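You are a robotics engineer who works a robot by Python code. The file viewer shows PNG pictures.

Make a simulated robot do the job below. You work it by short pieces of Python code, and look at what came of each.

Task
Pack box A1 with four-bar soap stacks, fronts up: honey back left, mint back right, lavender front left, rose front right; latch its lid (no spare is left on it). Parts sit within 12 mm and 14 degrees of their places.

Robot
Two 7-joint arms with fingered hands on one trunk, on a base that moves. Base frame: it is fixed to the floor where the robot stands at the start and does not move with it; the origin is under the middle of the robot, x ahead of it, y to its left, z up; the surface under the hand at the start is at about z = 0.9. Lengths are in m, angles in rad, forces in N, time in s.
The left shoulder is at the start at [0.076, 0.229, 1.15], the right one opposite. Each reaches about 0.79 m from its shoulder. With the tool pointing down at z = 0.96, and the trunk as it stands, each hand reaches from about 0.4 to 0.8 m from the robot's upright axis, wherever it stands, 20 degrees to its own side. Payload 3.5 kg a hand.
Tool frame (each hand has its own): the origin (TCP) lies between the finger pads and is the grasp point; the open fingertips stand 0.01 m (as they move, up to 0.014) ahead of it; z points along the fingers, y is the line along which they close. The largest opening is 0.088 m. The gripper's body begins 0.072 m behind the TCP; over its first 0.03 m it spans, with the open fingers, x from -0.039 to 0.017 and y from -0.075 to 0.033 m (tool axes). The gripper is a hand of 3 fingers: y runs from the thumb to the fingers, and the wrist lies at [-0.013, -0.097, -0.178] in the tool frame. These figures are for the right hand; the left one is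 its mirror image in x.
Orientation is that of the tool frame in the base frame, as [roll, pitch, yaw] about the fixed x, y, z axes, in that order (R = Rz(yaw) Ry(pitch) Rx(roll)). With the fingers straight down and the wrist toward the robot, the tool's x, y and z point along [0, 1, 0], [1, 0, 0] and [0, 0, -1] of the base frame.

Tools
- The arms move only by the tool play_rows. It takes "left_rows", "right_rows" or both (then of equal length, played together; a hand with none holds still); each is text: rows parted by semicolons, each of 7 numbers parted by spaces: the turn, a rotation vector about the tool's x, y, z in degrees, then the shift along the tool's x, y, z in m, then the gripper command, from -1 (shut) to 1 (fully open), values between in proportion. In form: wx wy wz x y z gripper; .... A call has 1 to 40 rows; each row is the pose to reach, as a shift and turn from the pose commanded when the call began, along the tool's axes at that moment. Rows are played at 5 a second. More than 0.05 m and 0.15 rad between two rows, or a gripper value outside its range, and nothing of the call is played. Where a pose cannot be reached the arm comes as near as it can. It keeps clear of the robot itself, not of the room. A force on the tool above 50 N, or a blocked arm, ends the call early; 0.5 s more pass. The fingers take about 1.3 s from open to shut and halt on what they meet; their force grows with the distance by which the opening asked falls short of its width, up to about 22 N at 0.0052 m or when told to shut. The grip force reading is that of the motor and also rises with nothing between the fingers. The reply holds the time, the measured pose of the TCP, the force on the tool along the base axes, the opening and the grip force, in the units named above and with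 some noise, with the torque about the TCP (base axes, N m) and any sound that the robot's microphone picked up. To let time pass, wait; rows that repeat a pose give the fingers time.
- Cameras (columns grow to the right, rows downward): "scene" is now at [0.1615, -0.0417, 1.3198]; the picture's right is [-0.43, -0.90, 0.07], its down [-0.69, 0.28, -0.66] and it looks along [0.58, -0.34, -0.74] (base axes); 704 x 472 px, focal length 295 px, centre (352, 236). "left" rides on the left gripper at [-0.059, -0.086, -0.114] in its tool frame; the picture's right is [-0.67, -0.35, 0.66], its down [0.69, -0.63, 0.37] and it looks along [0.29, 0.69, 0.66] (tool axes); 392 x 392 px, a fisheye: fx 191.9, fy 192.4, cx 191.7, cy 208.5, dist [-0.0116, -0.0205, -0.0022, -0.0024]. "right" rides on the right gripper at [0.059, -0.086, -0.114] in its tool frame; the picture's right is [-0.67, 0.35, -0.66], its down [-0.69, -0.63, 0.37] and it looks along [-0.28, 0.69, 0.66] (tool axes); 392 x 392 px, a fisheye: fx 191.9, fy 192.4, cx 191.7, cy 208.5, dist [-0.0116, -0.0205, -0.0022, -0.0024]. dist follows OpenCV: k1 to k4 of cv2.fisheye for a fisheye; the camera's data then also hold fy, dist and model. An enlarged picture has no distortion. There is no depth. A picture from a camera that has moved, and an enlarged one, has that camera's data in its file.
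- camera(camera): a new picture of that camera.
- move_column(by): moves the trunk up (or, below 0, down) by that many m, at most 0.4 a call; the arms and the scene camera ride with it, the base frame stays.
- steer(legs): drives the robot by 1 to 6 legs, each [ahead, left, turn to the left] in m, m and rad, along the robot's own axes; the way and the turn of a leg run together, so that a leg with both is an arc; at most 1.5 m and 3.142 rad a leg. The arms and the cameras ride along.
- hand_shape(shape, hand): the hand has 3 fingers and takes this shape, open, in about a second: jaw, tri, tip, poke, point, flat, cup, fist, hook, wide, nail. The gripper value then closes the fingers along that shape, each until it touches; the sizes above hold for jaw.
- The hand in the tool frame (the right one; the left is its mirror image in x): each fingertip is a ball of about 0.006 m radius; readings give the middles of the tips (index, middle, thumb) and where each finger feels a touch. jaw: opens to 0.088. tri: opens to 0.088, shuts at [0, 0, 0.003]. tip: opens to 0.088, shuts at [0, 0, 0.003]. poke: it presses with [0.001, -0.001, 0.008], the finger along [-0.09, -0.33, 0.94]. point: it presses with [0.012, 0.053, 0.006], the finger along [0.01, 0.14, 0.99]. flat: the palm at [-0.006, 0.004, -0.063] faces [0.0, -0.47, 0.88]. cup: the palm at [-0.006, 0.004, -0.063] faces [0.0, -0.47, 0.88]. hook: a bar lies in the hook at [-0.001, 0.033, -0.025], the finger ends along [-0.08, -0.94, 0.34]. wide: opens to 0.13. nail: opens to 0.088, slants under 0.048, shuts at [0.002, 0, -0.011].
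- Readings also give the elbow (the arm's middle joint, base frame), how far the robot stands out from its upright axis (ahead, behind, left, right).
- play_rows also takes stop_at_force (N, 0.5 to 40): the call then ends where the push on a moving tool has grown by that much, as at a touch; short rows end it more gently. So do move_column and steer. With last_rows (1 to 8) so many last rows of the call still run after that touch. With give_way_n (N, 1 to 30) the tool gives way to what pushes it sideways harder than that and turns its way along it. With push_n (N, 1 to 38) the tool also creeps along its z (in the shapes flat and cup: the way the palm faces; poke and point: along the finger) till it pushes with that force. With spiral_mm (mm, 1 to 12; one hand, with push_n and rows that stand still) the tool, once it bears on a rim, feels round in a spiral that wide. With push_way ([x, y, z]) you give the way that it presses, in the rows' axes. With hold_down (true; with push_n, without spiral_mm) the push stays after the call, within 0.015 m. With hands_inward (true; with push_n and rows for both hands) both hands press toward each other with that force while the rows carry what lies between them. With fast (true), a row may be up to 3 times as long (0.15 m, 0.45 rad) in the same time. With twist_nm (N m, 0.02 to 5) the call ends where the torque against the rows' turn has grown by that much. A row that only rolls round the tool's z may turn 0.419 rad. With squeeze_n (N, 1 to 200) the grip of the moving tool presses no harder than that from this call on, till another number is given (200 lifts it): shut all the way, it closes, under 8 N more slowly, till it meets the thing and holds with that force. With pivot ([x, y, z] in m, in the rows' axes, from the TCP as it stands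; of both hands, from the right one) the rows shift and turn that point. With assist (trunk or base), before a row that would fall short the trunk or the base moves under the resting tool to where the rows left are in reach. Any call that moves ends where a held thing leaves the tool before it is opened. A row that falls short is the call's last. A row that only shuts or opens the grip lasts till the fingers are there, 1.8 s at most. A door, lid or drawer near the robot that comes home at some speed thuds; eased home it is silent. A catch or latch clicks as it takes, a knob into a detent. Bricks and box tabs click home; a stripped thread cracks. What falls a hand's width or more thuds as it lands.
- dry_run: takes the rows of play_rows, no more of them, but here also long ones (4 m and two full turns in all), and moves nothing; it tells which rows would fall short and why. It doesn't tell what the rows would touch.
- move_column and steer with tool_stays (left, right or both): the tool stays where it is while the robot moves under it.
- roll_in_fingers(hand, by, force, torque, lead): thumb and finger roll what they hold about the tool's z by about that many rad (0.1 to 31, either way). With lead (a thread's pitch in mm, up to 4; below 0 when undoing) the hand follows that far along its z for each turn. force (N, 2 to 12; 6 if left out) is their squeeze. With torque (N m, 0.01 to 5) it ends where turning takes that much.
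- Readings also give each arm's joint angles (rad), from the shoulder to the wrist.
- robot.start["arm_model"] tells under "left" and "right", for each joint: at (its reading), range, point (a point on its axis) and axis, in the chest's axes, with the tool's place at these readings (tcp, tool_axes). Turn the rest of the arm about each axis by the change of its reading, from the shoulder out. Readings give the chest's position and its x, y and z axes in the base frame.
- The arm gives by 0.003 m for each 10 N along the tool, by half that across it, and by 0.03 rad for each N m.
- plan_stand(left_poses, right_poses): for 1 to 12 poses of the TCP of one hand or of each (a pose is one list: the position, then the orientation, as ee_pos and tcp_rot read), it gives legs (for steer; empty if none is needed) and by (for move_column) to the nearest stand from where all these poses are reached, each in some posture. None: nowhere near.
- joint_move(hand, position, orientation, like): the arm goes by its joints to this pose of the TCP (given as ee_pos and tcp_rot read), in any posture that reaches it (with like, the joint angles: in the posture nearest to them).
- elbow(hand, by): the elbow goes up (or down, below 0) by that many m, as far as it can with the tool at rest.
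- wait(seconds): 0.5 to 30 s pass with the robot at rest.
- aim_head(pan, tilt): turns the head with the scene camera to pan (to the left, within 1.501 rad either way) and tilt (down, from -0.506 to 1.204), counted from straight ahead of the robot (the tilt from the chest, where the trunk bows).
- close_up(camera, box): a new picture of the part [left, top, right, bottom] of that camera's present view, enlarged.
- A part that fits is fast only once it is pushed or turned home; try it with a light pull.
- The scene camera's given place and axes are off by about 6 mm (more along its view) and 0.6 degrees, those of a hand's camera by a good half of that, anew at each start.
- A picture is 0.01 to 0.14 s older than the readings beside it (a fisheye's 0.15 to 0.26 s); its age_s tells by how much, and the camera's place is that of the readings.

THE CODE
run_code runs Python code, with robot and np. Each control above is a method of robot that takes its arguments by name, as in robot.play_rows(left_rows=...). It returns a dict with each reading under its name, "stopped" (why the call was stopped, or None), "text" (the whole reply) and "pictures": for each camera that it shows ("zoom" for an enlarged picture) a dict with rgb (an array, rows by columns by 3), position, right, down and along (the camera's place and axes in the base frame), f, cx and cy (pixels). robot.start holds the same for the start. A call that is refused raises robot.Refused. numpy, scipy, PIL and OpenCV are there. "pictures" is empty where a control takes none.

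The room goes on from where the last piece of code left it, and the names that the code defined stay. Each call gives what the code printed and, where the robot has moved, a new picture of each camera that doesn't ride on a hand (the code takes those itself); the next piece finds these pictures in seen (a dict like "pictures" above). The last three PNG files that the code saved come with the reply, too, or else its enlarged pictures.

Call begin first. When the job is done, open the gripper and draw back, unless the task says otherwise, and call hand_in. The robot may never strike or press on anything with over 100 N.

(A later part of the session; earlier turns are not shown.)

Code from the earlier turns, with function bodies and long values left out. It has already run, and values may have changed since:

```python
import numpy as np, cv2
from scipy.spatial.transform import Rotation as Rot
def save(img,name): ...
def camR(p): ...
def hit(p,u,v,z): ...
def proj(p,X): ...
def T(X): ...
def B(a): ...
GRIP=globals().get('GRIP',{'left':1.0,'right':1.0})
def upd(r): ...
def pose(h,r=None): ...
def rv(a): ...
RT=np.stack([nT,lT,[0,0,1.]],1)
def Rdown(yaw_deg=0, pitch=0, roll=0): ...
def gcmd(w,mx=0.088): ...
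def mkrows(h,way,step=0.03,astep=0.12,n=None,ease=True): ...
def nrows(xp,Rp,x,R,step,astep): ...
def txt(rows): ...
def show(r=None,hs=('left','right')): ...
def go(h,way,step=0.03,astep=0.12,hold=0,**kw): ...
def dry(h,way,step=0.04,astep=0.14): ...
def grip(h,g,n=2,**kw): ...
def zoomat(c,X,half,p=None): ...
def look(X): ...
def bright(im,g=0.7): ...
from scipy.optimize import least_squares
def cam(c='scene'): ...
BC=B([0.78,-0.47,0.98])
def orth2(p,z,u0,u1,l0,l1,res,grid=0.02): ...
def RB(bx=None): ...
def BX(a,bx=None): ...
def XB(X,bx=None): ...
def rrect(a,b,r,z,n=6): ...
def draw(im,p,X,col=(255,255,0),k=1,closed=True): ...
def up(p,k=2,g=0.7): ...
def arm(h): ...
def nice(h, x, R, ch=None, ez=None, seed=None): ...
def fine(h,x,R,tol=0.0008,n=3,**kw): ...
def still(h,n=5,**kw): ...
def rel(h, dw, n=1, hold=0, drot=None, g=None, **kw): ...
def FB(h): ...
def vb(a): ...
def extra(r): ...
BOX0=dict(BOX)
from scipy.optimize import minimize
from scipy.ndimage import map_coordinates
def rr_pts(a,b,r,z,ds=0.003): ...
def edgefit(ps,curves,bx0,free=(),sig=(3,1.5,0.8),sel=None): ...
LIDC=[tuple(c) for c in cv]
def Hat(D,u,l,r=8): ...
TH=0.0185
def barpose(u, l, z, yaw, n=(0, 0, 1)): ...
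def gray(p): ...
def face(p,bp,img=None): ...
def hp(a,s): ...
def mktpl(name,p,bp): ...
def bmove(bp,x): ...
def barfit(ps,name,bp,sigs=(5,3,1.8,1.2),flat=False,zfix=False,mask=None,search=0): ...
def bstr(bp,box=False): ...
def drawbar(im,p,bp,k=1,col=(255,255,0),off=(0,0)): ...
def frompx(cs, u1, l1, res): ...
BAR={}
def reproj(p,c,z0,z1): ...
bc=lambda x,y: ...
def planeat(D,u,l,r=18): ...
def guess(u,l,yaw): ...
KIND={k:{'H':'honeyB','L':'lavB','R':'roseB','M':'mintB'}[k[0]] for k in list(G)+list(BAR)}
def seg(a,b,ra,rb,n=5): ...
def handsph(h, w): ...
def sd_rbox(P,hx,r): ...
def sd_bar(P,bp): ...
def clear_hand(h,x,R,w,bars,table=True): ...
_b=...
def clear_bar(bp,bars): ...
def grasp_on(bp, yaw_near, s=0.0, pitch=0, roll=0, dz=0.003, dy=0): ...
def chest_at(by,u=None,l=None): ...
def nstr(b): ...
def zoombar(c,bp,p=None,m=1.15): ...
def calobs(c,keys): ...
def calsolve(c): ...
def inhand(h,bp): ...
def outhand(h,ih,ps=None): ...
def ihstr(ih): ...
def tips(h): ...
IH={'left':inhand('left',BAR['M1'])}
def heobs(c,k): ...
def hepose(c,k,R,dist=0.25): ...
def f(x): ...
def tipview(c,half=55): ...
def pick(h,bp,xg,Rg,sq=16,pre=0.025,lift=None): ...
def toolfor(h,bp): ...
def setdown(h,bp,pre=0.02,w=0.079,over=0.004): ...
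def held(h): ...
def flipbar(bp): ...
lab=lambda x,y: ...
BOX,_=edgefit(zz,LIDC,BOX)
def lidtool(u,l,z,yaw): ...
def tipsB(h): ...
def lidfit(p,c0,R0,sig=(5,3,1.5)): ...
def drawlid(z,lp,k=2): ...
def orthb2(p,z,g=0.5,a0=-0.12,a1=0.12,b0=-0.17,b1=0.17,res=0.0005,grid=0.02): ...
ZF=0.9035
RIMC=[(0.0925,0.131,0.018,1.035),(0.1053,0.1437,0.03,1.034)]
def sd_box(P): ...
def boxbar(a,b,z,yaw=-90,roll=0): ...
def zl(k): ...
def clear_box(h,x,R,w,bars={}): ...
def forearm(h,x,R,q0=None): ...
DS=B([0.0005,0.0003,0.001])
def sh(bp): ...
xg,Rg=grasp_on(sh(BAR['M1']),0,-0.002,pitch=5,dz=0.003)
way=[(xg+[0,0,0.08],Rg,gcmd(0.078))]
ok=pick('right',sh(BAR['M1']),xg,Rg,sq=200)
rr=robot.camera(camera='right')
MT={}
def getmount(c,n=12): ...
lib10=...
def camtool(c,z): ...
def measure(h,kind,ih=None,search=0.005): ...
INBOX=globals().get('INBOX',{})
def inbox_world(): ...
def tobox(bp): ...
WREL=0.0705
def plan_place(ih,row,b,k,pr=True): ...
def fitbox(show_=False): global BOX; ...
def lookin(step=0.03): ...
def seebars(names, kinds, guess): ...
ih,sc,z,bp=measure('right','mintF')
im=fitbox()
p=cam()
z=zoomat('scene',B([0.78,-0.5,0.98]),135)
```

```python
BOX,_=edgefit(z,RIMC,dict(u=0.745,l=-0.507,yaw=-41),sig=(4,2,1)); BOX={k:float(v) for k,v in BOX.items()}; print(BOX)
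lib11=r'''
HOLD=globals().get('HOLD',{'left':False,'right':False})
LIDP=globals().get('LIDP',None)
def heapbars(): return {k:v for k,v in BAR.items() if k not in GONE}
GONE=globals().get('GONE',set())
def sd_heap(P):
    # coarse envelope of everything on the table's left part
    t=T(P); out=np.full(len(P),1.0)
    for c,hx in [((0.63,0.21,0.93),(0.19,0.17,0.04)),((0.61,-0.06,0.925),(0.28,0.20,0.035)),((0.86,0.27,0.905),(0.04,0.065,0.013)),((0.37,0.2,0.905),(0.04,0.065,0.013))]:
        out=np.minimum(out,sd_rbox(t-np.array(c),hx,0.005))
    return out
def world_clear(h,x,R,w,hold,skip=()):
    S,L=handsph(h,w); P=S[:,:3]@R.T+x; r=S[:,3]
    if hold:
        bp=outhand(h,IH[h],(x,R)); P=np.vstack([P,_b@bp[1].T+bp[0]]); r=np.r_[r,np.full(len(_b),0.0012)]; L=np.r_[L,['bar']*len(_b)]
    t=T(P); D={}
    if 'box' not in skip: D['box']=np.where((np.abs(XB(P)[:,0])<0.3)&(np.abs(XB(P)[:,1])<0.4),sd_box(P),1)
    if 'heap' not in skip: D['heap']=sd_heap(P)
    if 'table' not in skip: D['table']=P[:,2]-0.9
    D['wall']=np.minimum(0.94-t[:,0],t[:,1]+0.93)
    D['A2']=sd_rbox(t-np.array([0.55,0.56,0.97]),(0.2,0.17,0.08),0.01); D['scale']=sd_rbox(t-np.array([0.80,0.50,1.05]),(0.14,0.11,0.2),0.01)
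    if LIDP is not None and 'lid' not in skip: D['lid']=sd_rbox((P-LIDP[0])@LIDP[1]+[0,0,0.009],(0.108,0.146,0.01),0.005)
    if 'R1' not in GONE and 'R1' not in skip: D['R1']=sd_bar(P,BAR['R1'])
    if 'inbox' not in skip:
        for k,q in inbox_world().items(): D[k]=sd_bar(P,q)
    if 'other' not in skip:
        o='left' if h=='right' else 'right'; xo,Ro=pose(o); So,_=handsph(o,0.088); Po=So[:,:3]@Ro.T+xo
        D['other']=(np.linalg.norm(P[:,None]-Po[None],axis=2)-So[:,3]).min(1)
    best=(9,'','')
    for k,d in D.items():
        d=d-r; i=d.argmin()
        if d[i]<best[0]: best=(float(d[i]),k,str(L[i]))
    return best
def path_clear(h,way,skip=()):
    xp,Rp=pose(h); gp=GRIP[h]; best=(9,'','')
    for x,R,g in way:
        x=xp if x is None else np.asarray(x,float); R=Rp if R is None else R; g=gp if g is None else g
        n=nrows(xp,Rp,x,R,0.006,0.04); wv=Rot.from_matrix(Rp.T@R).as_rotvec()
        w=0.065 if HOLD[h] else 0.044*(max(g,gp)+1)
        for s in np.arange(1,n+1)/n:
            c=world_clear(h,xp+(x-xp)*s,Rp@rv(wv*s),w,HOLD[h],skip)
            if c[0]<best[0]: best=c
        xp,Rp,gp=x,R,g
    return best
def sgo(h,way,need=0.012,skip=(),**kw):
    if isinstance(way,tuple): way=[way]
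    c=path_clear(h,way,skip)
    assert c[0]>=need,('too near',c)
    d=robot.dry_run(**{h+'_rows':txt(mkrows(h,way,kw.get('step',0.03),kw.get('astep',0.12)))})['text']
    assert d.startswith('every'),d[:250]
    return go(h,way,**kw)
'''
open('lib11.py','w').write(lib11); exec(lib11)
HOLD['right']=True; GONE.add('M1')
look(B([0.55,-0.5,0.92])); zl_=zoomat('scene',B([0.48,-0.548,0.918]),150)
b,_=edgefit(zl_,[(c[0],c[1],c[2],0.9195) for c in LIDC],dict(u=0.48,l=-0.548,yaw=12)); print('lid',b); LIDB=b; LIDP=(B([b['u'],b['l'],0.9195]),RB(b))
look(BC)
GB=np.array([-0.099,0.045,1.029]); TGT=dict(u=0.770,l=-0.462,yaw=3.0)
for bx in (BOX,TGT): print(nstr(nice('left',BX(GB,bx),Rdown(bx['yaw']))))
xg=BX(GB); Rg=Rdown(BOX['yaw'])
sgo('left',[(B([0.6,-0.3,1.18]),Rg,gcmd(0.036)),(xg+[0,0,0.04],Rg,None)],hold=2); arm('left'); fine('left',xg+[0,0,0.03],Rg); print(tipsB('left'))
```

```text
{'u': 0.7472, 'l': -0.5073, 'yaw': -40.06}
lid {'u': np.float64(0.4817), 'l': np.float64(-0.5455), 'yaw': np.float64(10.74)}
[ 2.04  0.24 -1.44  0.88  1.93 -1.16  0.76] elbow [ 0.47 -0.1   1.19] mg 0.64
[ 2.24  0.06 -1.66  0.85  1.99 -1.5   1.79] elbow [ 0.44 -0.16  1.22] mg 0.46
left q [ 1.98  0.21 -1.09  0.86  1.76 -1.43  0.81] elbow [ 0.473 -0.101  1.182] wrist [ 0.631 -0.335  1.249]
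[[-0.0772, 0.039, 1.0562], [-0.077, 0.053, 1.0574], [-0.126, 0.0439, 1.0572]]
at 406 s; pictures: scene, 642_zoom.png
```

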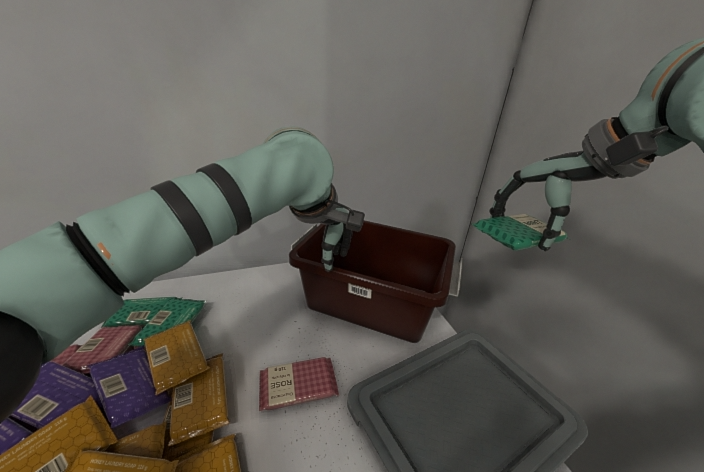

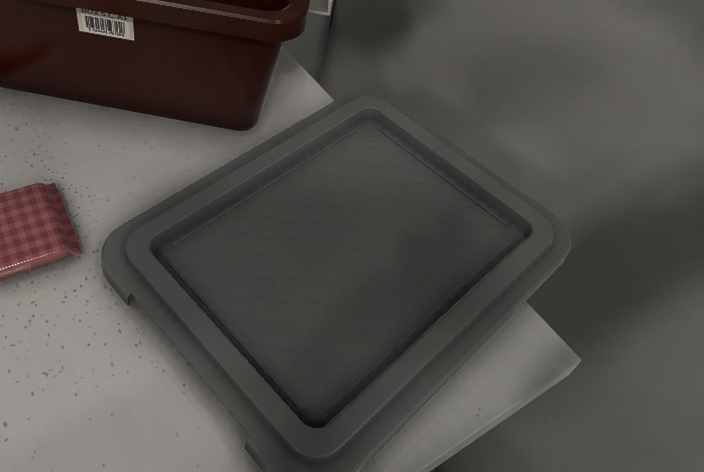

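```python
go('left',(xg+vb([0.001,0,0]),Rg,None),step=0.004,stop_at_force=3); print(tipsB('left'))
grip('left',-1,n=3,squeeze_n=200); tips('left'); print(tipsB('left'))
fitbox()
def boxtool(h,bx_now,bx_new):
    x,R=pose(h); c=XB(x,bx_now); Rb=RB(bx_now).T@R; return BX(c,bx_new),RB(bx_new)@Rb
def mixb(a,b,s): return {k:a[k]+(b[k]-a[k])*s for k in a}
way=[boxtool('left',BOX,mixb(BOX,TGT,s))+(None,) for s in (0.15,0.3,0.45)]
print(dry('left',way)[:40]); go('left',way,step=0.004,astep=0.03,stop_at_force=8); tips('left'); show(hs=['left'])
BOX=mixb(BOX,TGT,0.45); p=cam(); z=zoomat('scene',BX([0,0,1.0]),125,p); b,_=edgefit(z,RIMC,BOX,sig=(5,3,1.5,0.8)); print(BOX,b); BOX={k:float(v) for k,v in b.items()}
im=up(z,1,0.55)
for c in RIMC: draw(im,z,BX(rrect(*c)),k=1)
save(im,'a.png')
```

```text
[[-0.0707, 0.0422, 1.0245], [-0.0705, 0.0562, 1.0255], [-0.1195, 0.0473, 1.0249]]
left tips [[-5.3, 5.8, 3.4], [10.1, 5.4, 2.9], [0.2, -14.3, 2.9]] touch [[-6.1, 2.9, 3.5], [9.7, 3.3, 2.1], [0.5, -11.9, 2.7]] op 0.0054 gf 22.1
[[-0.0888, 0.0417, 1.0253], [-0.0892, 0.0571, 1.0258], [-0.1089, 0.0472, 1.0258]]
box {'u': 0.7474, 'l': -0.5085, 'yaw': -40.11} moved [ 0.2 -1.2 -0. ]
every row is in reach
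left fingertips at
left tips [[-5.2, 5.1, 2.5], [8.3, 7.7, 4.0], [1.7, -14.8, 1.8]] touch [[-4.1, 2.7, 3.5], [8.1, 4.2, 4.1], [1.7, -11.0, 2.4]] op 0.0042 gf 21.5
l T [ 0.6843 -0.4084  1.0293] y [ 0.934 -0.358  0.009] z [ 0.007 -0.005 -1.   ] F [1.7 1.1 3.1] op 0.0042 gf 21.5
{'u': 0.75757, 'l': -0.487575, 'yaw': -20.7105} {'u': np.float64(0.735), 'l': np.float64(-0.4998), 'yaw': np.float64(-33.88)}
at 413 s; pictures: scene, a.png
```

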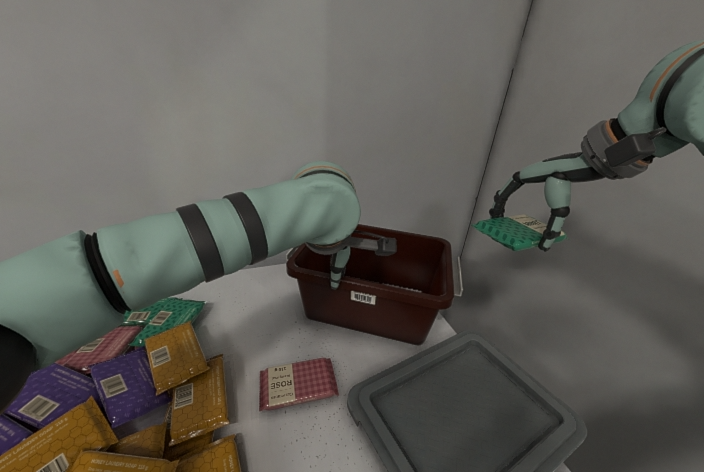

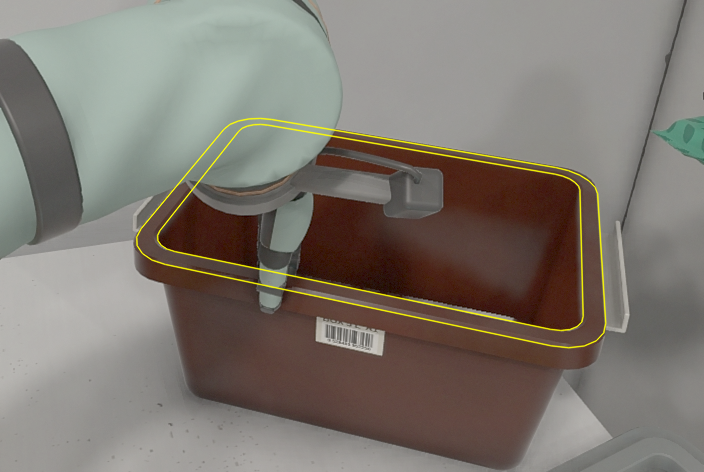

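```python
def simdrag(st,g,d,rho=0.11,n=25):
    u,l,y=st; tr=[]
    for i in range(n):
        c,s_=np.cos(y),np.sin(y); r=np.array([c*g[0]-s_*g[1],s_*g[0]+c*g[1]]); rp=np.array([-r[1],r[0]])
        f=np.linalg.solve(np.eye(2)+np.outer(rp,rp)/rho**2,np.array(d)/n); u+=f[0]; l+=f[1]; y+=rp@f/rho**2; tr.append((u,l,y))
    return (u,l,y),tr
foot=rrect(0.081,0.121,0.018,0)[:,:2]
def gap(st):
    c,s_=np.cos(st[2]),np.sin(st[2]); P=foot@np.array([[c,s_],[-s_,c]])+st[:2]; X=B(np.c_[P,np.full(len(P),0.91)])
    return min(sd_rbox((X-LIDP[0])@LIDP[1]+[0,0,0.009],(0.108,0.146,0.02),0.005).min(),sd_bar(X,BAR['R1']).min(),0.925-P[:,0].max(),st[1]+0.525)
def plandrag(gs,rho=0.11):
    st0=(BOX['u'],BOX['l'],np.radians(BOX['yaw']))
    def run(v):
        st=st0; T_=[]; ends=[]
        for i,g in enumerate(gs): st,tr=simdrag(st,g,v[2*i:2*i+2],rho,12); T_+=tr[1::2]; ends.append(st)
        return st,T_,ends
    def res(v):
        st,T_,_=run(v); return np.r_[(st[0]-TGT['u'])*100,(st[1]-TGT['l'])*100,(st[2]-np.radians(TGT['yaw']))*20,v*3,[300*max(0,0.008-gap(np.array(t))) for t in T_]]
    s=min((least_squares(res,v0) for v0 in (np.zeros(2*len(gs))+0.001,np.tile([0.03,0.0],len(gs)))),key=lambda s:s.cost); st,T_,ends=run(s.x)
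    print(gs,s.x.round(3),[(round(e[0],3),round(e[1],3),round(np.degrees(e[2]))) for e in ends],round(s.cost,3)); return s.x
G1=(-0.099,0.055); GR=(-0.099,-0.09); GL=(-0.099,0.105)
for gs in ([G1,GR],[GR,GL],[G1,GR,GL],[GL,GR],[GR,GL,GR]): plandrag(gs)
```

```text
[(-0.099, 0.055), (-0.099, -0.09)] [-0.005  0.111  0.094 -0.165] [(np.float64(0.712), np.float64(-0.396), -44), (np.float64(0.77), np.float64(-0.462), 3)] 0.219
[(-0.099, -0.09), (-0.099, 0.105)] [ 0.125 -0.084 -0.072  0.045] [(np.float64(0.832), np.float64(-0.517), -2), (np.float64(0.769), np.float64(-0.463), 3)] 0.139
[(-0.099, 0.055), (-0.099, -0.09), (-0.099, 0.105)] [-0.012  0.011  0.113 -0.055 -0.074  0.011] [(np.float64(0.725), np.float64(-0.488), -32), (np.float64(0.82), np.float64(-0.493), -10), (np.float64(0.77), np.float64(-0.462), 3)] 0.097
[(-0.099, 0.105), (-0.099, -0.09)] [-0.036  0.064  0.092 -0.093] [(np.float64(0.713), np.float64(-0.433), -28), (np.float64(0.77), np.float64(-0.462), 3)] 0.1
[(-0.099, -0.09), (-0.099, 0.105), (-0.099, -0.09)] [ 0.033 -0.035 -0.071  0.022  0.067 -0.011] [(np.float64(0.762), np.float64(-0.511), -23), (np.float64(0.721), np.float64(-0.474), -10), (np.float64(0.77), np.float64(-0.462), 3)] 0.056
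at 413 s; pictures: none, as the robot has not moved
```

```python
GR=(-0.099,-0.06)
for gs in ([G1,GR],[GL,GR],[G1,GR,GL],[GL,GR,GL]): plandrag(gs)
for bx in (BOX,dict(u=0.72,l=-0.45,yaw=-30),TGT,dict(u=0.80,l=-0.48,yaw=-8)):
    print(T(BX([*GR,1.029],bx)).round(3),nstr(nice('left',BX([*GR,1.029],bx),Rdown(min(bx['yaw'],-20),0,-15))))
```

```text
[(-0.099, 0.055), (-0.099, -0.06)] [-0.006  0.135  0.075 -0.182] [(np.float64(0.708), np.float64(-0.373), -45), (np.float64(0.77), np.float64(-0.462), 3)] 0.258
[(-0.099, 0.105), (-0.099, -0.06)] [-0.038  0.08   0.079 -0.105] [(np.float64(0.71), np.float64(-0.417), -29), (np.float64(0.77), np.float64(-0.462), 3)] 0.113
[(-0.099, 0.055), (-0.099, -0.06), (-0.099, 0.105)] [-0.019 -0.     0.109 -0.065 -0.079  0.035] [(np.float64(0.724), np.float64(-0.496), -30), (np.float64(0.824), np.float64(-0.518), -8), (np.float64(0.763), np.float64(-0.468), 2)] 0.781
[(-0.099, 0.105), (-0.099, -0.06), (-0.099, 0.105)] [-0.034  0.051  0.089 -0.054 -0.052 -0.019] [(np.float64(0.715), np.float64(-0.446), -28), (np.float64(0.797), np.float64(-0.464), -10), (np.float64(0.77), np.float64(-0.462), 3)] 0.08
[ 0.619 -0.494  1.029] [ 2.03  0.16 -1.37  1.26  1.33 -1.21  1.52] elbow [ 0.47 -0.12  1.19] mg 0.56
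[ 0.604 -0.452  1.029] [ 1.86  0.24 -1.18  1.5   1.25 -1.53  1.66] elbow [ 0.48 -0.09  1.15] mg 0.64
[ 0.674 -0.527  1.029] [ 2.17 -0.17 -1.56  0.6   1.58 -1.12  1.4 ] elbow [ 0.41 -0.21  1.18] mg 0.23
[ 0.694 -0.526  1.029] [ 2.16 -0.29 -1.55  0.3   1.66 -1.06  1.18] elbow [ 0.39 -0.24  1.16] mg 0.11
at 413 s; pictures: none, as the robot has not moved
```

```python
def rimgrab(g,yaw=None,roll=0):
    grip('left',gcmd(0.034),n=2); rel('left',[0,0,0.035],n=4)
    refit()
    R=Rdown(BOX['yaw'] if yaw is None else yaw,0,roll); x=BX([g[0],g[1],1.026])-R[:,2]*0.003
    sgo('left',(x+[0,0,0.035],R,None),need=0.004,hold=1); fine('left',x+[0,0,0.03],R)
    go('left',(x,R,None),step=0.004,stop_at_force=3); print(tipsB('left'))
    grip('left',-1,n=3,squeeze_n=14); tips('left')
def refit(guess=None):
    global BOX
    p=cam(); g=guess or BOX; z=zoomat('scene',BX([0,0,1.0],g),130,p); b,_=edgefit(z,RIMC,g,sig=(5,3,1.5,0.8)); BOX={k:float(v) for k,v in b.items()}; print('box',BOX)
    im=up(z,1,0.55)
    for c in RIMC: draw(im,z,BX(rrect(*c)),k=1)
    save(im,'box.png')
def drag(g,d,dyaw=None):
    st,_=simdrag((BOX['u'],BOX['l'],np.radians(BOX['yaw'])),g,d); dy=np.degrees(st[2])-BOX['yaw'] if dyaw is None else dyaw
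    x,R=pose('left'); way=(x+B([d[0],d[1],0]),rv([0,0,np.radians(dy)])@R,None)
    t=dry('left',way); assert t.startswith('every'),t[:200]
    go('left',way,step=0.004,astep=0.03,stop_at_force=8); print('pred',round(st[0],3),round(st[1],3),round(np.degrees(st[2])))
    refit(dict(u=st[0],l=st[1],yaw=np.degrees(st[2])))
rimgrab(GL)
drag(GL,(-0.019,0.04)); drag(GL,(-0.019,0.04))
```

```text
box {'u': 0.738, 'l': -0.5017, 'yaw': -33.56}
[[-0.0768, 0.1025, 1.0259], [-0.0761, 0.116, 1.0248], [-0.123, 0.107, 1.0262]]
left tips [[-4.9, 7.8, 2.8], [8.6, 11.0, 3.1], [0.6, -12.7, 2.3]] touch [[-4.8, 5.4, 4.1], [10.7, 8.1, 4.4], [-0.6, -8.6, 2.7]] op 0.01 gf 14.1
pred 0.726 -0.46 -31
box {'u': 0.7308, 'l': -0.4582, 'yaw': -28.94}
pred 0.717 -0.417 -27
box {'u': 0.7104, 'l': -0.4261, 'yaw': -23.41}
at 429 s; pictures: scene, box.png
```

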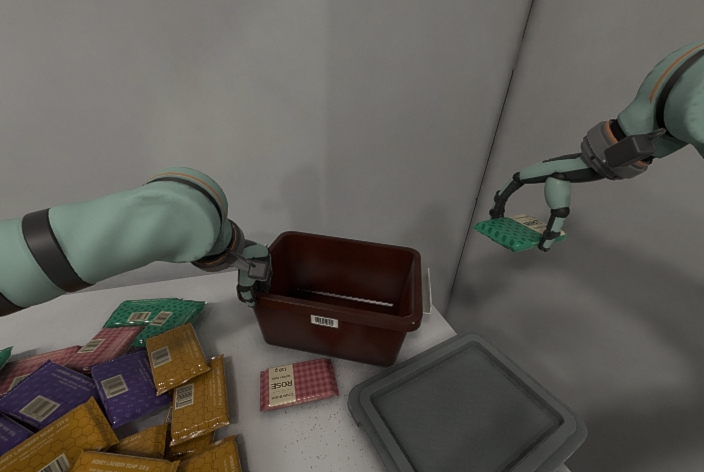

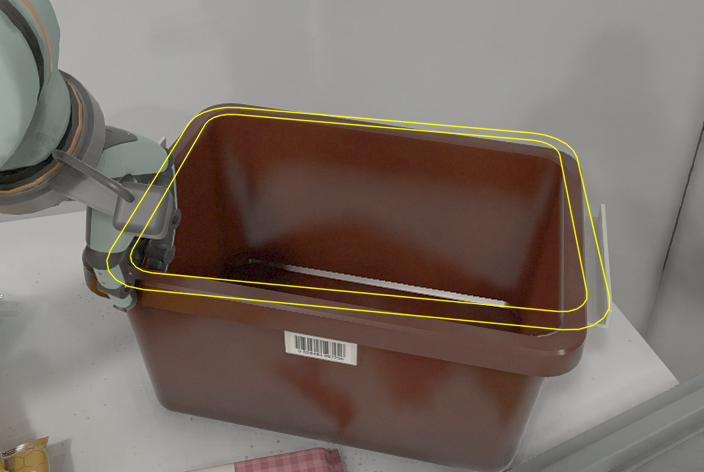

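```python
show(hs=['left']); tips('left')
grip('left',gcmd(0.034),n=2); rel('left',[0,0,0.05],n=5)
def rimscore(z,bx,sg=1.0):
    G=z.setdefault('G%s'%sg,cv2.GaussianBlur(bright(z['rgb']).astype(np.float32),(0,0),sg)); c=0
    for k in RIMC:
        P,N=rr_pts(*k); e=0.0007
        u1=proj(z,BX(P+N*e,bx))-0.5; u0=proj(z,BX(P-N*e,bx))-0.5
        d=np.stack([map_coordinates(G[...,ch],u1.T[::-1],order=1,mode='nearest')-map_coordinates(G[...,ch],u0.T[::-1],order=1,mode='nearest') for ch in range(3)],1)
        c+=np.sqrt(np.minimum(np.linalg.norm(d,axis=1),25)+0.1).mean()
    return c
def refit(guess=None):
    global BOX
    p=cam(); g=guess or BOX; z=zoomat('scene',BX([0,0,1.0],g),130,p)
    C=[dict(u=g['u']+du,l=g['l']+dl,yaw=g['yaw']+dy) for du in np.arange(-.018,.019,.006) for dl in np.arange(-.018,.019,.006) for dy in np.arange(-9,10,2.25)]
    sc=[rimscore(z,c,3.0) for c in C]; res=[]
    for i in np.argsort(sc)[::-1][:4]:
        b,_=edgefit(z,RIMC,C[i],sig=(2,0.8)); res.append((rimscore(z,b),b))
    s_,b=max(res,key=lambda a:a[0]); BOX={k:float(v) for k,v in b.items()}; print('box',BOX,round(s_,2))
    im=up(z,1,0.55)
    for c in RIMC: draw(im,z,BX(rrect(*c)),k=1)
    save(im,'box.png')
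refit()
```

```text
l T [ 0.676  -0.2774  1.0288] y [ 0.871 -0.491 -0.002] z [ 0.001  0.005 -1.   ] F [0.  0.  0.2] op 0.0091 gf 13.6
left tips [[-6.5, 8.1, 3.1], [9.7, 11.1, 3.0], [1.3, -14.1, 2.3]] touch [[-6.0, 4.9, 4.4], [12.4, 7.8, 5.3], [1.9, -9.8, 1.3]] op 0.0091 gf 13.6
box {'u': 0.7059, 'l': -0.4159, 'yaw': -29.74} 7.71
at 432 s; pictures: scene, box.png
```

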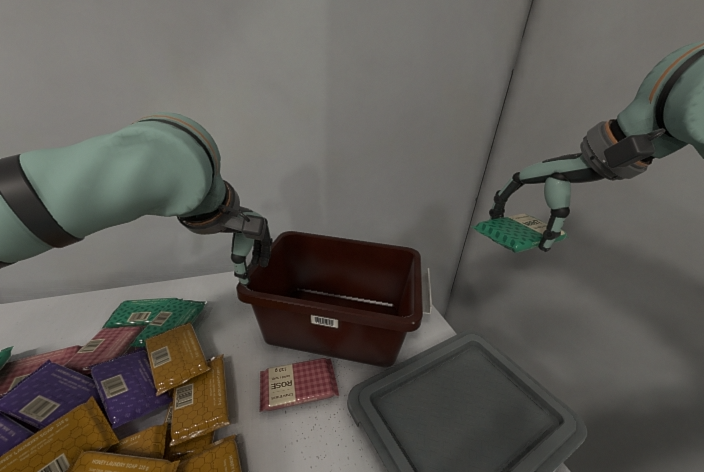

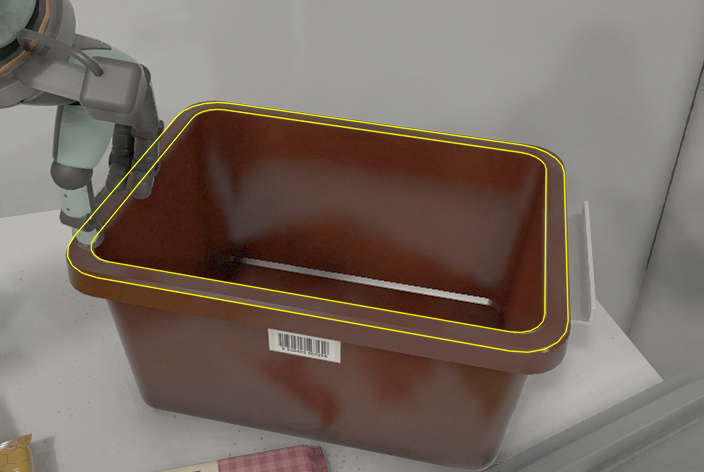

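```python
GR=(-0.099,-0.065)
R=Rdown(-30,0,-8); x=BX([GR[0],GR[1],1.026])-R[:,2]*0.003
sgo('left',(x+[0,0,0.045],R,None),need=0.008,hold=1); fine('left',x+[0,0,0.03],R)
go('left',(x,R,None),step=0.004,stop_at_force=3); print(tipsB('left'))
grip('left',-1,n=3,squeeze_n=12); tips('left')
def gnow(): t=np.array(tipsB('left')); return (-0.099,float((t[0,1]+t[1,1])/4+t[2,1]/2))
for frac in (0.4,0.55):
    g=gnow(); d=plandrag([g])*frac; drag(g,d,dyaw=6); arm('left')
```

```text
[[-0.0751, -0.0714, 1.0295], [-0.0749, -0.0544, 1.0291], [-0.122, -0.0643, 1.0231]]
left tips [[-5.2, 9.7, 4.3], [9.5, 9.4, 3.7], [-0.8, -11.8, 3.5]] touch [[-4.7, 6.2, 4.4], [9.2, 6.1, 2.4], [-0.3, -8.1, 4.1]] op 0.0074 gf 11.7
[(-0.099, -0.064075)] [ 0.085 -0.108] [(np.float64(0.769), np.float64(-0.46), 3)] 0.103
pred 0.736 -0.434 -17
box {'u': 0.7159, 'l': -0.4477, 'yaw': -21.02} 3.3
left q [ 2.01  0.16 -1.27  1.23  1.48 -1.48  1.62] elbow [ 0.465 -0.123  1.183] wrist [ 0.516 -0.404  1.196]
[(-0.099, -0.04985)] [ 0.069 -0.069] [(np.float64(0.774), np.float64(-0.476), 1)] 1.348
Traceback (most recent call last):
  File "code75", line 9, in <module>
    g=gnow(); d=plandrag([g])*frac; drag(g,d,dyaw=6); arm('left')
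                                    ~~~~^^^^^^^^^^^^
  File "code73", line 18, in drag
    t=dry('left',way); assert t.startswith('every'),t[:200]
                              ~~~~~~~~~~~~^^^^^^^^^
AssertionError: left hand would fall short: row 2 (row 2: the arm would meet the robot's body; short by 0.014 m and 0.035 rad; no clear posture reaches the last pose from here; it does with the base 0.1 m ahead and 0
at 442 s; pictures: scene, box.png
```

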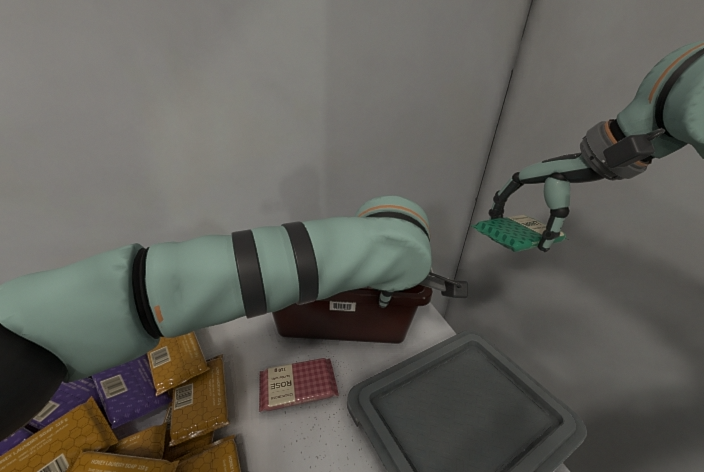

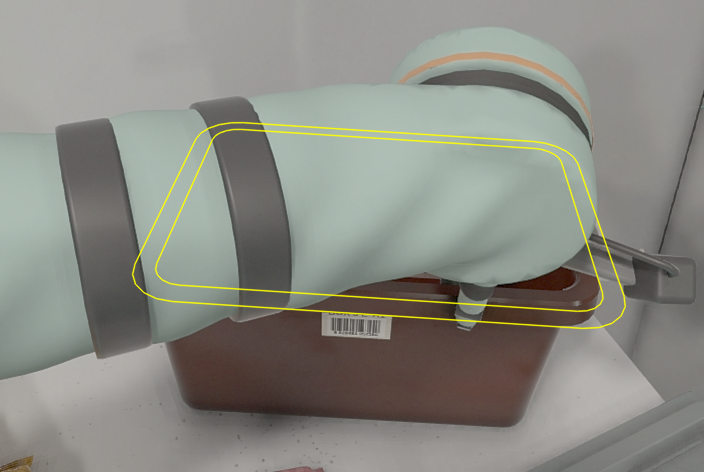

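```python
z=zoomat('scene',BX([0,0,1.0],dict(u=0.736,l=-0.434,yaw=-17)),130)
A=T(hit(z,215,411,0.9005)); Bq=T(hit(z,490,426,0.9005)); yaw=np.degrees(np.arctan2(*(A-Bq)[[0,1]]*[-1,1])); print(A,Bq,yaw)
lab=hit(z,356,337,0.9855); print(T(lab))
nrm=np.array([np.cos(np.radians(yaw)),np.sin(np.radians(yaw))]); c=T(lab)[:2]+nrm*0.0885; print(c)
BOX=dict(u=float(c[0]),l=float(c[1]),yaw=float(yaw)); g=gnow(); print(g)
x,R=pose('left')
for d in [(0.05,-0.03),(0.055,-0.04),(0.05,-0.05),(0.06,-0.03)]:
    st,_=simdrag((BOX['u'],BOX['l'],np.radians(BOX['yaw'])),g,d)
    for dy,rl in ((0,0),(-8,-8)):
        print(d,dy,round(st[0],3),round(st[1],3),round(np.degrees(st[2])),dry('left',(x+B([d[0],d[1],0]),rv([0,0,np.radians(dy)])@R@rv([np.radians(rl),0,0]),None),step=0.015)[:90].replace('\n',' '))
```

```text
[ 0.6966 -0.3264  0.9005] [ 0.6313 -0.504   0.9005] -20.1942726788494
[ 0.6537 -0.4109  0.9855]
[ 0.7368 -0.4415]
(-0.099, -0.06175)
(0.05, -0.03) 0 0.78 -0.45 -9 every row is in reach left fingertips at the last pose, as now bent (base frame): [[0.431,
(0.05, -0.03) -8 0.78 -0.45 -9 every row is in reach left fingertips at the last pose, as now bent (base frame): [[0.43, 
(0.055, -0.04) 0 0.782 -0.454 -6 left hand would fall short: row 5 (row 5: the arm would meet the robot's body; short by 0.
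(0.055, -0.04) -8 0.782 -0.454 -6 every row is in reach left fingertips at the last pose, as now bent (base frame): [[0.431,
(0.05, -0.05) 0 0.775 -0.46 -4 left hand would fall short: row 4, 5 (row 4: the arm would meet the robot's body; short by
(0.05, -0.05) -8 0.775 -0.46 -4 every row is in reach left fingertips at the last pose, as now bent (base frame): [[0.422,
(0.06, -0.03) 0 0.789 -0.448 -8 left hand would fall short: row 5 (row 5: the arm would meet the robot's body; short by 0.
(0.06, -0.03) -8 0.789 -0.448 -8 every row is in reach left fingertips at the last pose, as now bent (base frame): [[0.439,
at 442 s; pictures: scene, 698_zoom.png
```

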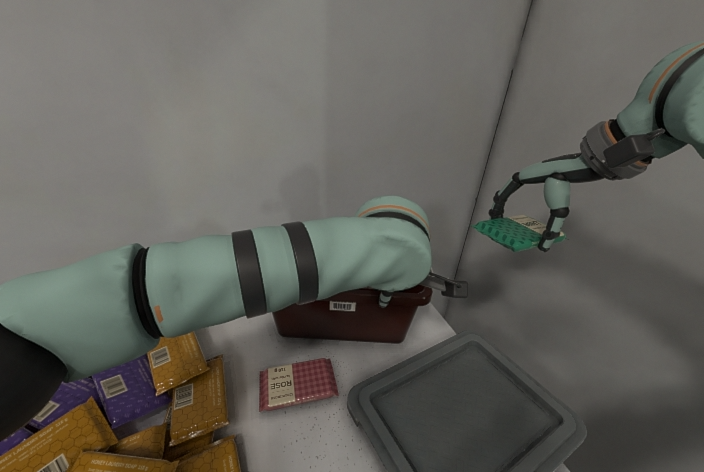

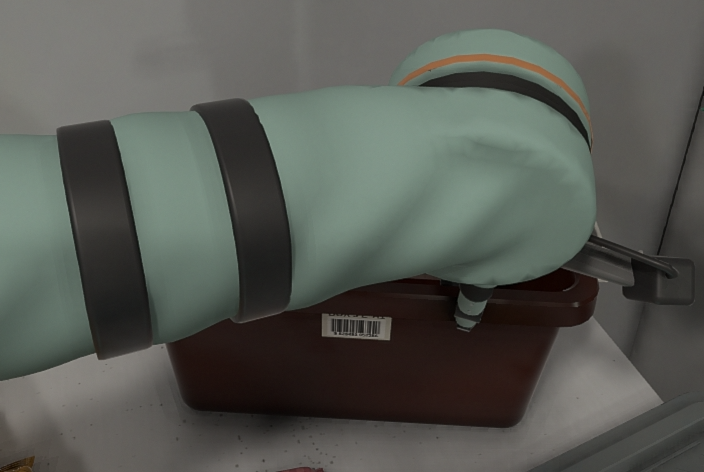

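```python
go('left',(x+B([0.052,-0.032,0]),R@rv([np.radians(-3),0,0]),None),step=0.004,astep=0.03,stop_at_force=8); tips('left')
grip('left',gcmd(0.036),n=2); x,R=pose('left')
go('left',(x+B([-0.004,0.004,0.05]),None,None),step=0.01)
go('left',(B([0.66,-0.27,1.12]),Rdown(-15),None),hold=1)
refit(dict(u=0.78,l=-0.45,yaw=-9)); plandrag([GL])
```

```text
left tips [[-5.0, 10.2, 4.2], [9.2, 9.7, 4.7], [1.2, -11.5, 2.9]] touch [[-5.2, 7.2, 4.2], [9.1, 5.6, 3.9], [1.1, -8.8, 2.7]] op 0.0069 gf 11.8
box {'u': 0.7879, 'l': -0.471, 'yaw': -19.15} 8.12
[(-0.099, 0.105)] [-0.075 -0.028] [(np.float64(0.754), np.float64(-0.472), 0)] 2.282
at 453 s; pictures: scene, box.png
```

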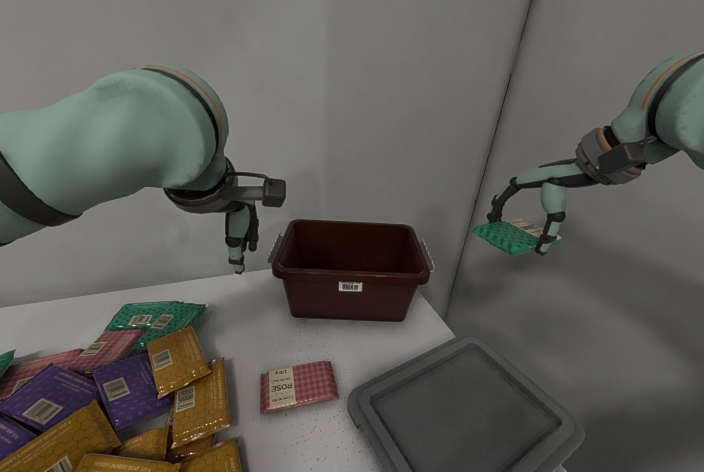

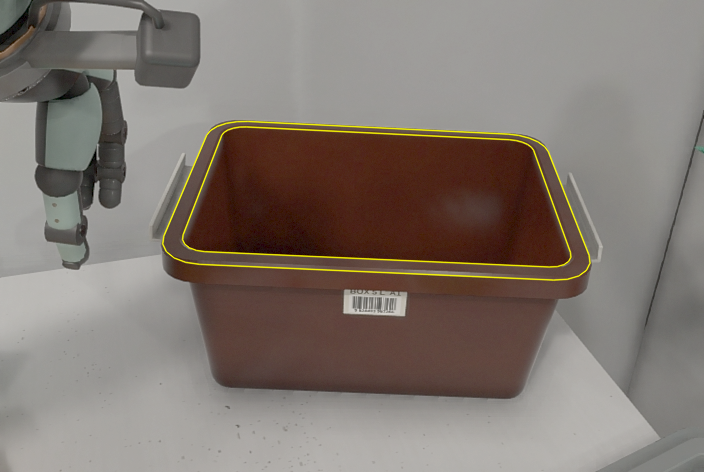

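```python
GL2=(-0.099,0.095)
R=Rdown(BOX['yaw']+3); x=BX([GL2[0],GL2[1],1.026])-R[:,2]*0.003
sgo('left',(x+[0,0,0.045],R,None),need=0.008,hold=1); fine('left',x+[0,0,0.03],R)
go('left',(x,R,None),step=0.004,stop_at_force=3); print(tipsB('left'))
grip('left',-1,n=3,squeeze_n=200); tips('left')
for s_ in (0.5,0.8):
    x,R=boxtool('left',BOX,mixb(BOX,TGT,s_)); hy=np.degrees(np.arctan2((RT.T@R)[1,1],(RT.T@R)[0,1])); want=min(mixb(BOX,TGT,s_)['yaw']+13,14)
    R=rv([0,0,np.radians(want-hy)])@R; g=mixb(BOX,TGT,s_)
    t=dry('left',(x,R,None)); assert t.startswith('every'),t[:200]
    go('left',(x,R,None),step=0.004,astep=0.03,stop_at_force=8); tips('left'); refit(g)
```

```text
[[-0.073, 0.0899, 1.027], [-0.0731, 0.1039, 1.0269], [-0.1221, 0.0937, 1.0269]]
left tips [[-4.0, 9.9, 3.3], [9.3, 11.0, 3.7], [-0.2, -10.1, 2.2]] touch [[-4.2, 7.3, 2.4], [8.8, 8.2, 4.2], [-0.2, -6.6, 2.2]] op 0.0085 gf 21.9
left tips [[-3.8, 8.9, 2.5], [8.7, 11.7, 3.6], [0.5, -11.1, 2.0]] touch [[-3.0, 7.3, 3.1], [8.7, 9.4, 3.9], [0.7, -7.2, 1.7]] op 0.008 gf 21.8
box {'u': 0.7849, 'l': -0.4598, 'yaw': -4.16} 5.81
left tips [[-4.6, 9.4, 3.6], [8.7, 11.7, 3.6], [-0.1, -11.2, 2.7]] touch [[-2.9, 7.4, 3.6], [8.8, 8.4, 3.6], [-0.1, -6.8, 2.8]] op 0.0079 gf 22.5
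box {'u': 0.7809, 'l': -0.4511, 'yaw': 6.61} 4.84
at 464 s; pictures: scene, box.png
```

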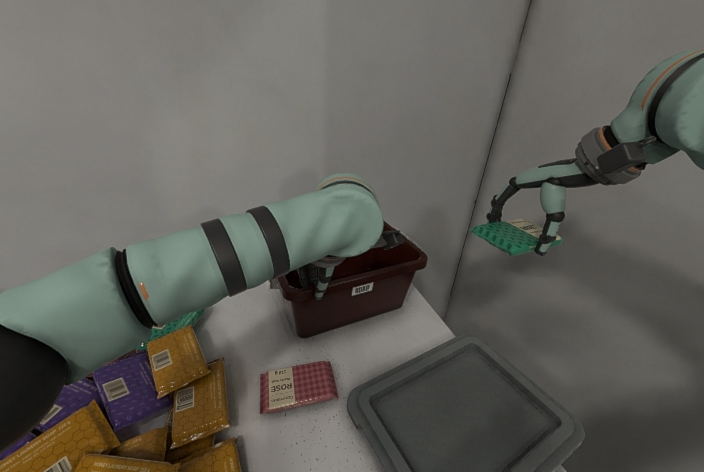

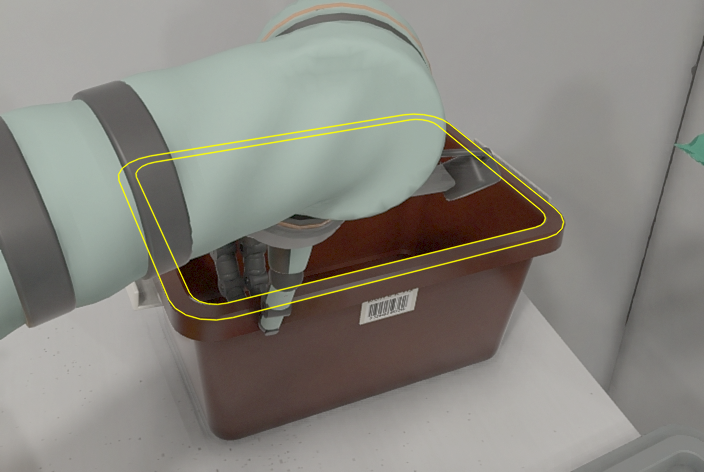

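```python
x,R=boxtool('left',BOX,dict(u=0.768,l=-0.460,yaw=3.5)); R=rv([0,0,np.radians(-4)])@R
go('left',(x,R,None),step=0.003,astep=0.03,stop_at_force=8)
grip('left',gcmd(0.036),n=2); rel('left',[0,0,0.05],n=5)
go('left',[(B([0.6,-0.2,1.14]),Rdown(-20),None),(B([0.58,0.0,1.18]),Rdown(-25),None)],hold=1)
refit(TGT); print('start',BOX0)
ih,sc,z,bp=measure('right','mintF'); print(ihstr(ih),sc); IH['right']=ih; tips('right')
xp,Rp,bpp=plan_place(IH['right'],'back',-0.0575,0)
```

```text
box {'u': 0.7773, 'l': -0.4483, 'yaw': 10.07} 7.67
start {'u': 0.7725, 'l': -0.4644, 'yaw': 3.1}
c(mm) [-2.9 -2.5 -0.1] X [-0.999 -0.003 -0.041] Z [ 0.041 -0.014 -0.999] [0.97]
right tips [[5.3, 37.1, 3.9], [-10.5, 38.1, 3.9], [-0.3, -38.8, 3.5]] touch [[5.4, 34.7, 3.1], [-9.9, 35.1, 3.1], [-0.3, -34.4, 3.4]] op 0.0633 gf 22.5
plan a,dz,roll,pitch [19.6  6.9  0.   0. ] min 2.0 [(2.3, 'box', 'ftip'), (2.6, 'box', 'middle'), (5.0, 'box', 'cam')] forearm (13.3, 0.0001, array([ 0.45 , -0.634,  1.112]))
at 472 s; pictures: scene, box.png
```

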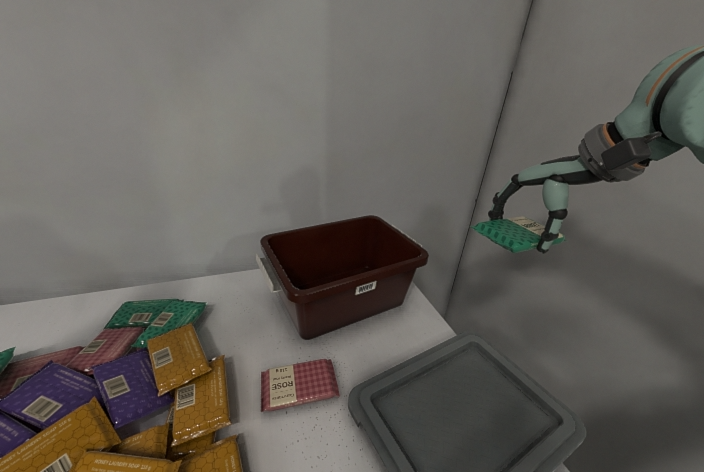

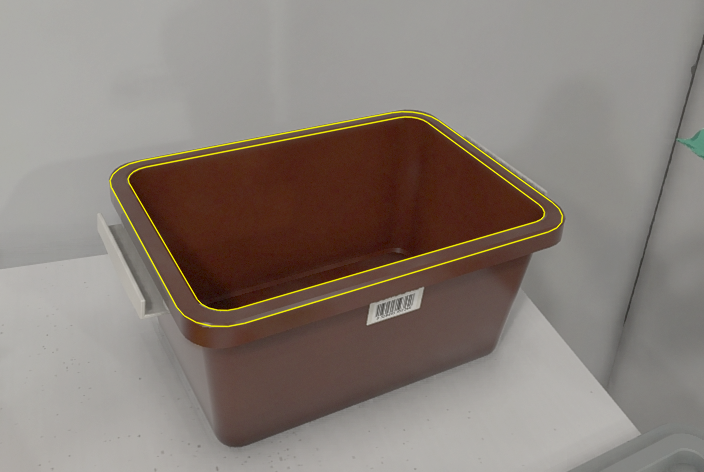

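```python
lib12=r'''
def errB(h,x,R):
    xx,RR=pose(h); return ((xx-x)@RB()*1000).round(1),np.degrees(Rot.from_matrix(RR@R.T).as_rotvec()@RB()).round(1)
def settle(h,x,R,tol=0.0009,n=3,**kw):
    for i in range(n):
        xx,RR=pose(h); w=Rot.from_matrix(R@RR.T).as_rotvec()
        if np.linalg.norm(xx-x)<tol and np.linalg.norm(w)<0.008: break
        r=rel(h,(x-xx)*0.9,n=1,hold=1,drot=w*0.8 if np.linalg.norm(w)>0.005 else None,**kw)
        if r['stopped']: break
def descend(xp,Rp):
    xh=xp+[0,0,1.085-xp[2]]
    x,R=pose('right')
    sgo('right',[(np.r_[x[:2],max(x[2],1.11)],None,None),(xh+[0,0,0.02],Rp,None),(xh,Rp,None)],need=0.012,hold=1)
    fa=forearm('right',xp,Rp); 
    if fa[0]<12:
        r=upd(robot.elbow(hand='right',by=0.05)); extra(r); fa=forearm('right',xp,Rp)
    print('forearm',fa); assert fa[0]>4
    settle('right',xh,Rp,tol=0.0015)
    for up_ in (0.06,0.02):
        if xp[2]+up_>1.07: continue
        r=sgo('right',(xp+[0,0,up_],Rp,None),need=-0.0005,step=0.005,stop_at_force=3); assert not r['stopped']
        settle('right',xp+[0,0,up_],Rp,tol=0.0012)
    r=go('right',(xp,Rp,None),step=0.004,stop_at_force=2.5)
    if not r['stopped']: settle('right',xp,Rp,tol=0.0012,n=2,stop_at_force=2.5)
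    print('at release',*errB('right',xp,Rp),FB('right'),'forearm',forearm('right',*pose('right')))
def release(name,bp,k):
    grip('right',gcmd(WREL),n=3); tips('right'); HOLD['right']=False
    c,R=tobox(bp); y=np.degrees(np.arctan2(R[1,0],R[0,0])); INBOX[name]=(np.array([c[0],c[1],zl(k)]),rv([0,0,np.radians(y)]))
'''
open('lib12.py','w').write(lib12); exec(lib12)
descend(xp,Rp)
rr=cam('right'); save(up(rr,2,0.5),'a.png')
```

```text
forearm (12.2, 0.0, array([ 0.45 , -0.634,  1.1  ]))
at release [ 0.8 -0.1 -0.2] [ 0.2  0.1 -0.2] [ 0.1  1.  -0.6] forearm (12.1, 0.0001, array([ 0.451, -0.634,  1.1  ]))
at 490 s; pictures: scene, a.png
```

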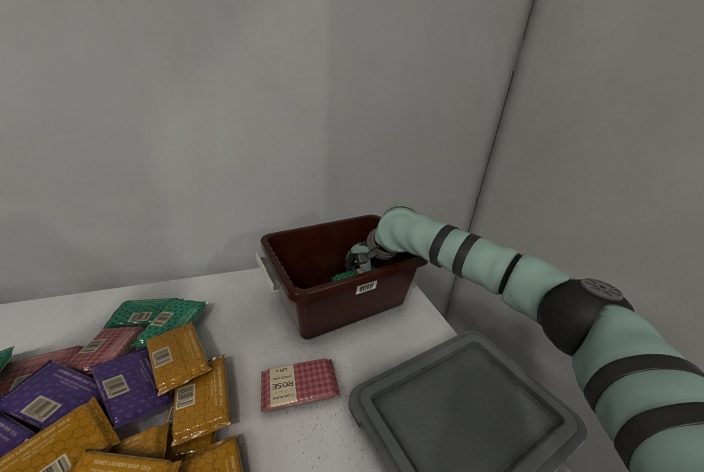

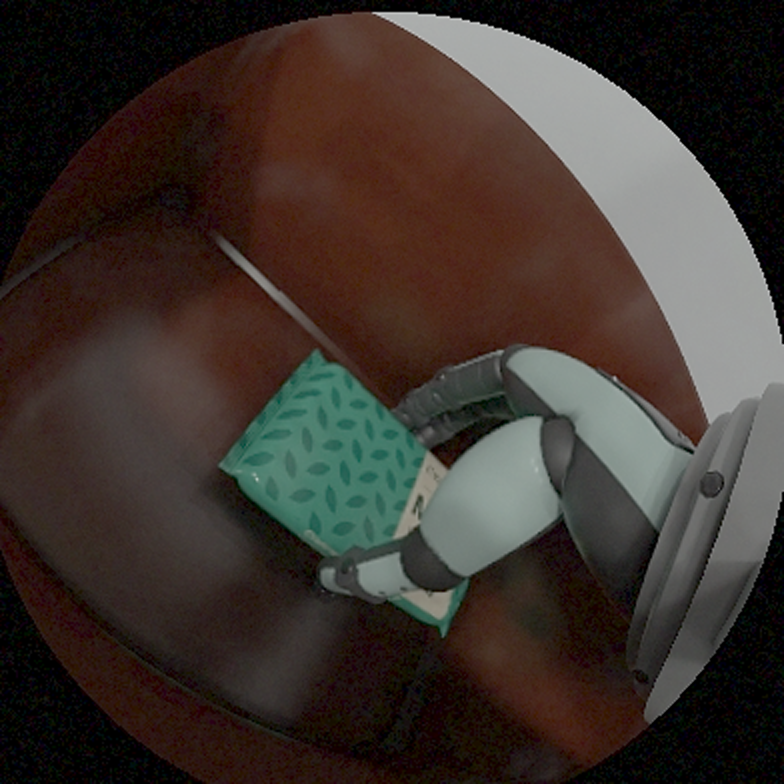

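```python
lib13=r'''
WD=0.006
def dragpose(c,k,pitch,roll):
    R=Rdown(BOX['yaw'],pitch,roll); tipm=np.array([-0.002,0.0095,0.003])
    return BX([c[0],c[1],ZF+TH*(k+1)+0.0065])-R@tipm,R
def nudge(name,k,tgt,F=3.0,extra_=0.0015,at=(0,0)):
    c=INBOX[name][0]; d=np.array([tgt[0]-c[0],tgt[1]-c[1],0]); d=d*(1+extra_/max(np.linalg.norm(d),1e-4))
    c0=c+np.array([at[0],at[1],0]); S,L=handsph('right',WD); m=~np.isin(L,['ftip','ttip'])
    others={n:q for n,q in inbox_world().items() if n!=name}
    for roll in np.arange(3,30,1.5):
        cl=[]
        for cc in (c0,c0+d):
            x,R=dragpose(cc,k,0,roll); P=S[:,:3]@R.T+x; cl.append((sd_box(P)-S[:,3])[m].min())
        if min(cl)>0.006: break
    x,R=dragpose(c0,k,0,roll); print('nudge',name,(d*1000).round(1),'roll',roll,'clear',round(min(cl)*1000,1),'forearm',forearm('right',x,R)[0])
    xx,RR=pose('right')
    if GRIP['right']>gcmd(WD)+0.01:
        zc=x[2]+0.012
        if xx[2]<zc: rel('right',[0,0,zc-xx[2]],n=max(2,int((zc-xx[2])/0.006)),hold=1)
        grip('right',gcmd(WD),n=2)
    xx,RR=pose('right'); way=[(x+[0,0,0.012],R,None)]
    if xx[2]>x[2]+0.05: way=[(np.r_[x[:2],xx[2]],R,None)]+way
    sgo('right',way,need=0.002,step=0.008,astep=0.05,hold=1); settle('right',x+[0,0,0.010],R,tol=0.0012)
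    r=rel('right',[0,0,-0.016],n=11,stop_at_force=2)
    t=np.array(tipsB('right')); print('top at',round((min(t[0,2],t[1,2])-0.006)*1000,1),'expected',round((ZF+TH*(k+1))*1000,1)); assert r['stopped']
    pw=[float(v) for v in pose('right')[1].T@np.array([0,0,-1.])]
    still('right',3,push_n=F,push_way=pw); x0=pose('right')[0]
    r=rel('right',vb(d),n=max(3,int(np.linalg.norm(d)/0.002)),hold=1,push_n=F,push_way=pw); print('moved',((pose('right')[0]-x0)@RB()*1000).round(1),FB('right'))
    rel('right',[0,0,0.015],n=3)
    INBOX[name]=(np.array([tgt[0],tgt[1],c[2]]),INBOX[name][1])
def rise():
    x,R=pose('right'); sgo('right',(np.r_[x[:2],1.075],None,None),need=-0.001,step=0.012)
def lookin():
    R=Rdown(BOX['yaw']+5,10,14); x=BX([-0.005,-0.115,1.085]); sgo('right',(x,R,gcmd(WD)),need=0.008,hold=3)
def check(names):
    out,im=seebars(names,[KIND[n] for n in names],[INBOX[n] for n in names]); save(im,'in.png'); return out
'''
open('lib13.py','w').write(lib13); exec(lib13)
release('M1',bpp,0)
rel('right',[0,0,0.022],n=4,hold=2)
z=zoombar('right',inbox_world()['M1']); bp,sc=barfit(z,'mintF',inbox_world()['M1'],search=0.01); print(bstr(bp,True),sc,INBOX['M1'][0])
nudge('M1',0,(0.039,-0.0575))
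rise(); lookin(); out=check(['M1'])
```

```text
right tips [[4.8, 41.2, 4.0], [-10.3, 41.9, 4.1], [0.2, -42.4, 2.7]] touch [] op 0.0736 gf 0.0
c [ 0.0213 -0.0576  0.9122] yaw -90.4 n [-0.002  0.002  1.   ] [0.76] [ 0.0196 -0.0575  0.9115]
nudge M1 [20.9  0.   0. ] roll 3.0 clear 7.8 forearm 27.0
STOPPED: stopped in row 9 (right hand): the force on the tool changed by as much as was asked; the commanded pose now l
top at 919.5 expected 919.5
moved [21.   0.9  1.4] [-1.1  0.4  4. ]
Traceback (most recent call last):
  File "code81", line 44, in <module>
    rise(); lookin(); out=check(['M1'])
            ~~~~~~^^
AssertionError: right hand would fall short: row 3 (row 3: the arm is stretched; short by 0.016 m and 0.07 rad; no clear posture reaches the last pose from here; it does with the base 0.1 m ahead and 0.0 to the left; it does with the tool turned by [-0.07, -0.506, -
at 506 s; pictures: scene, 762_zoom.png
```

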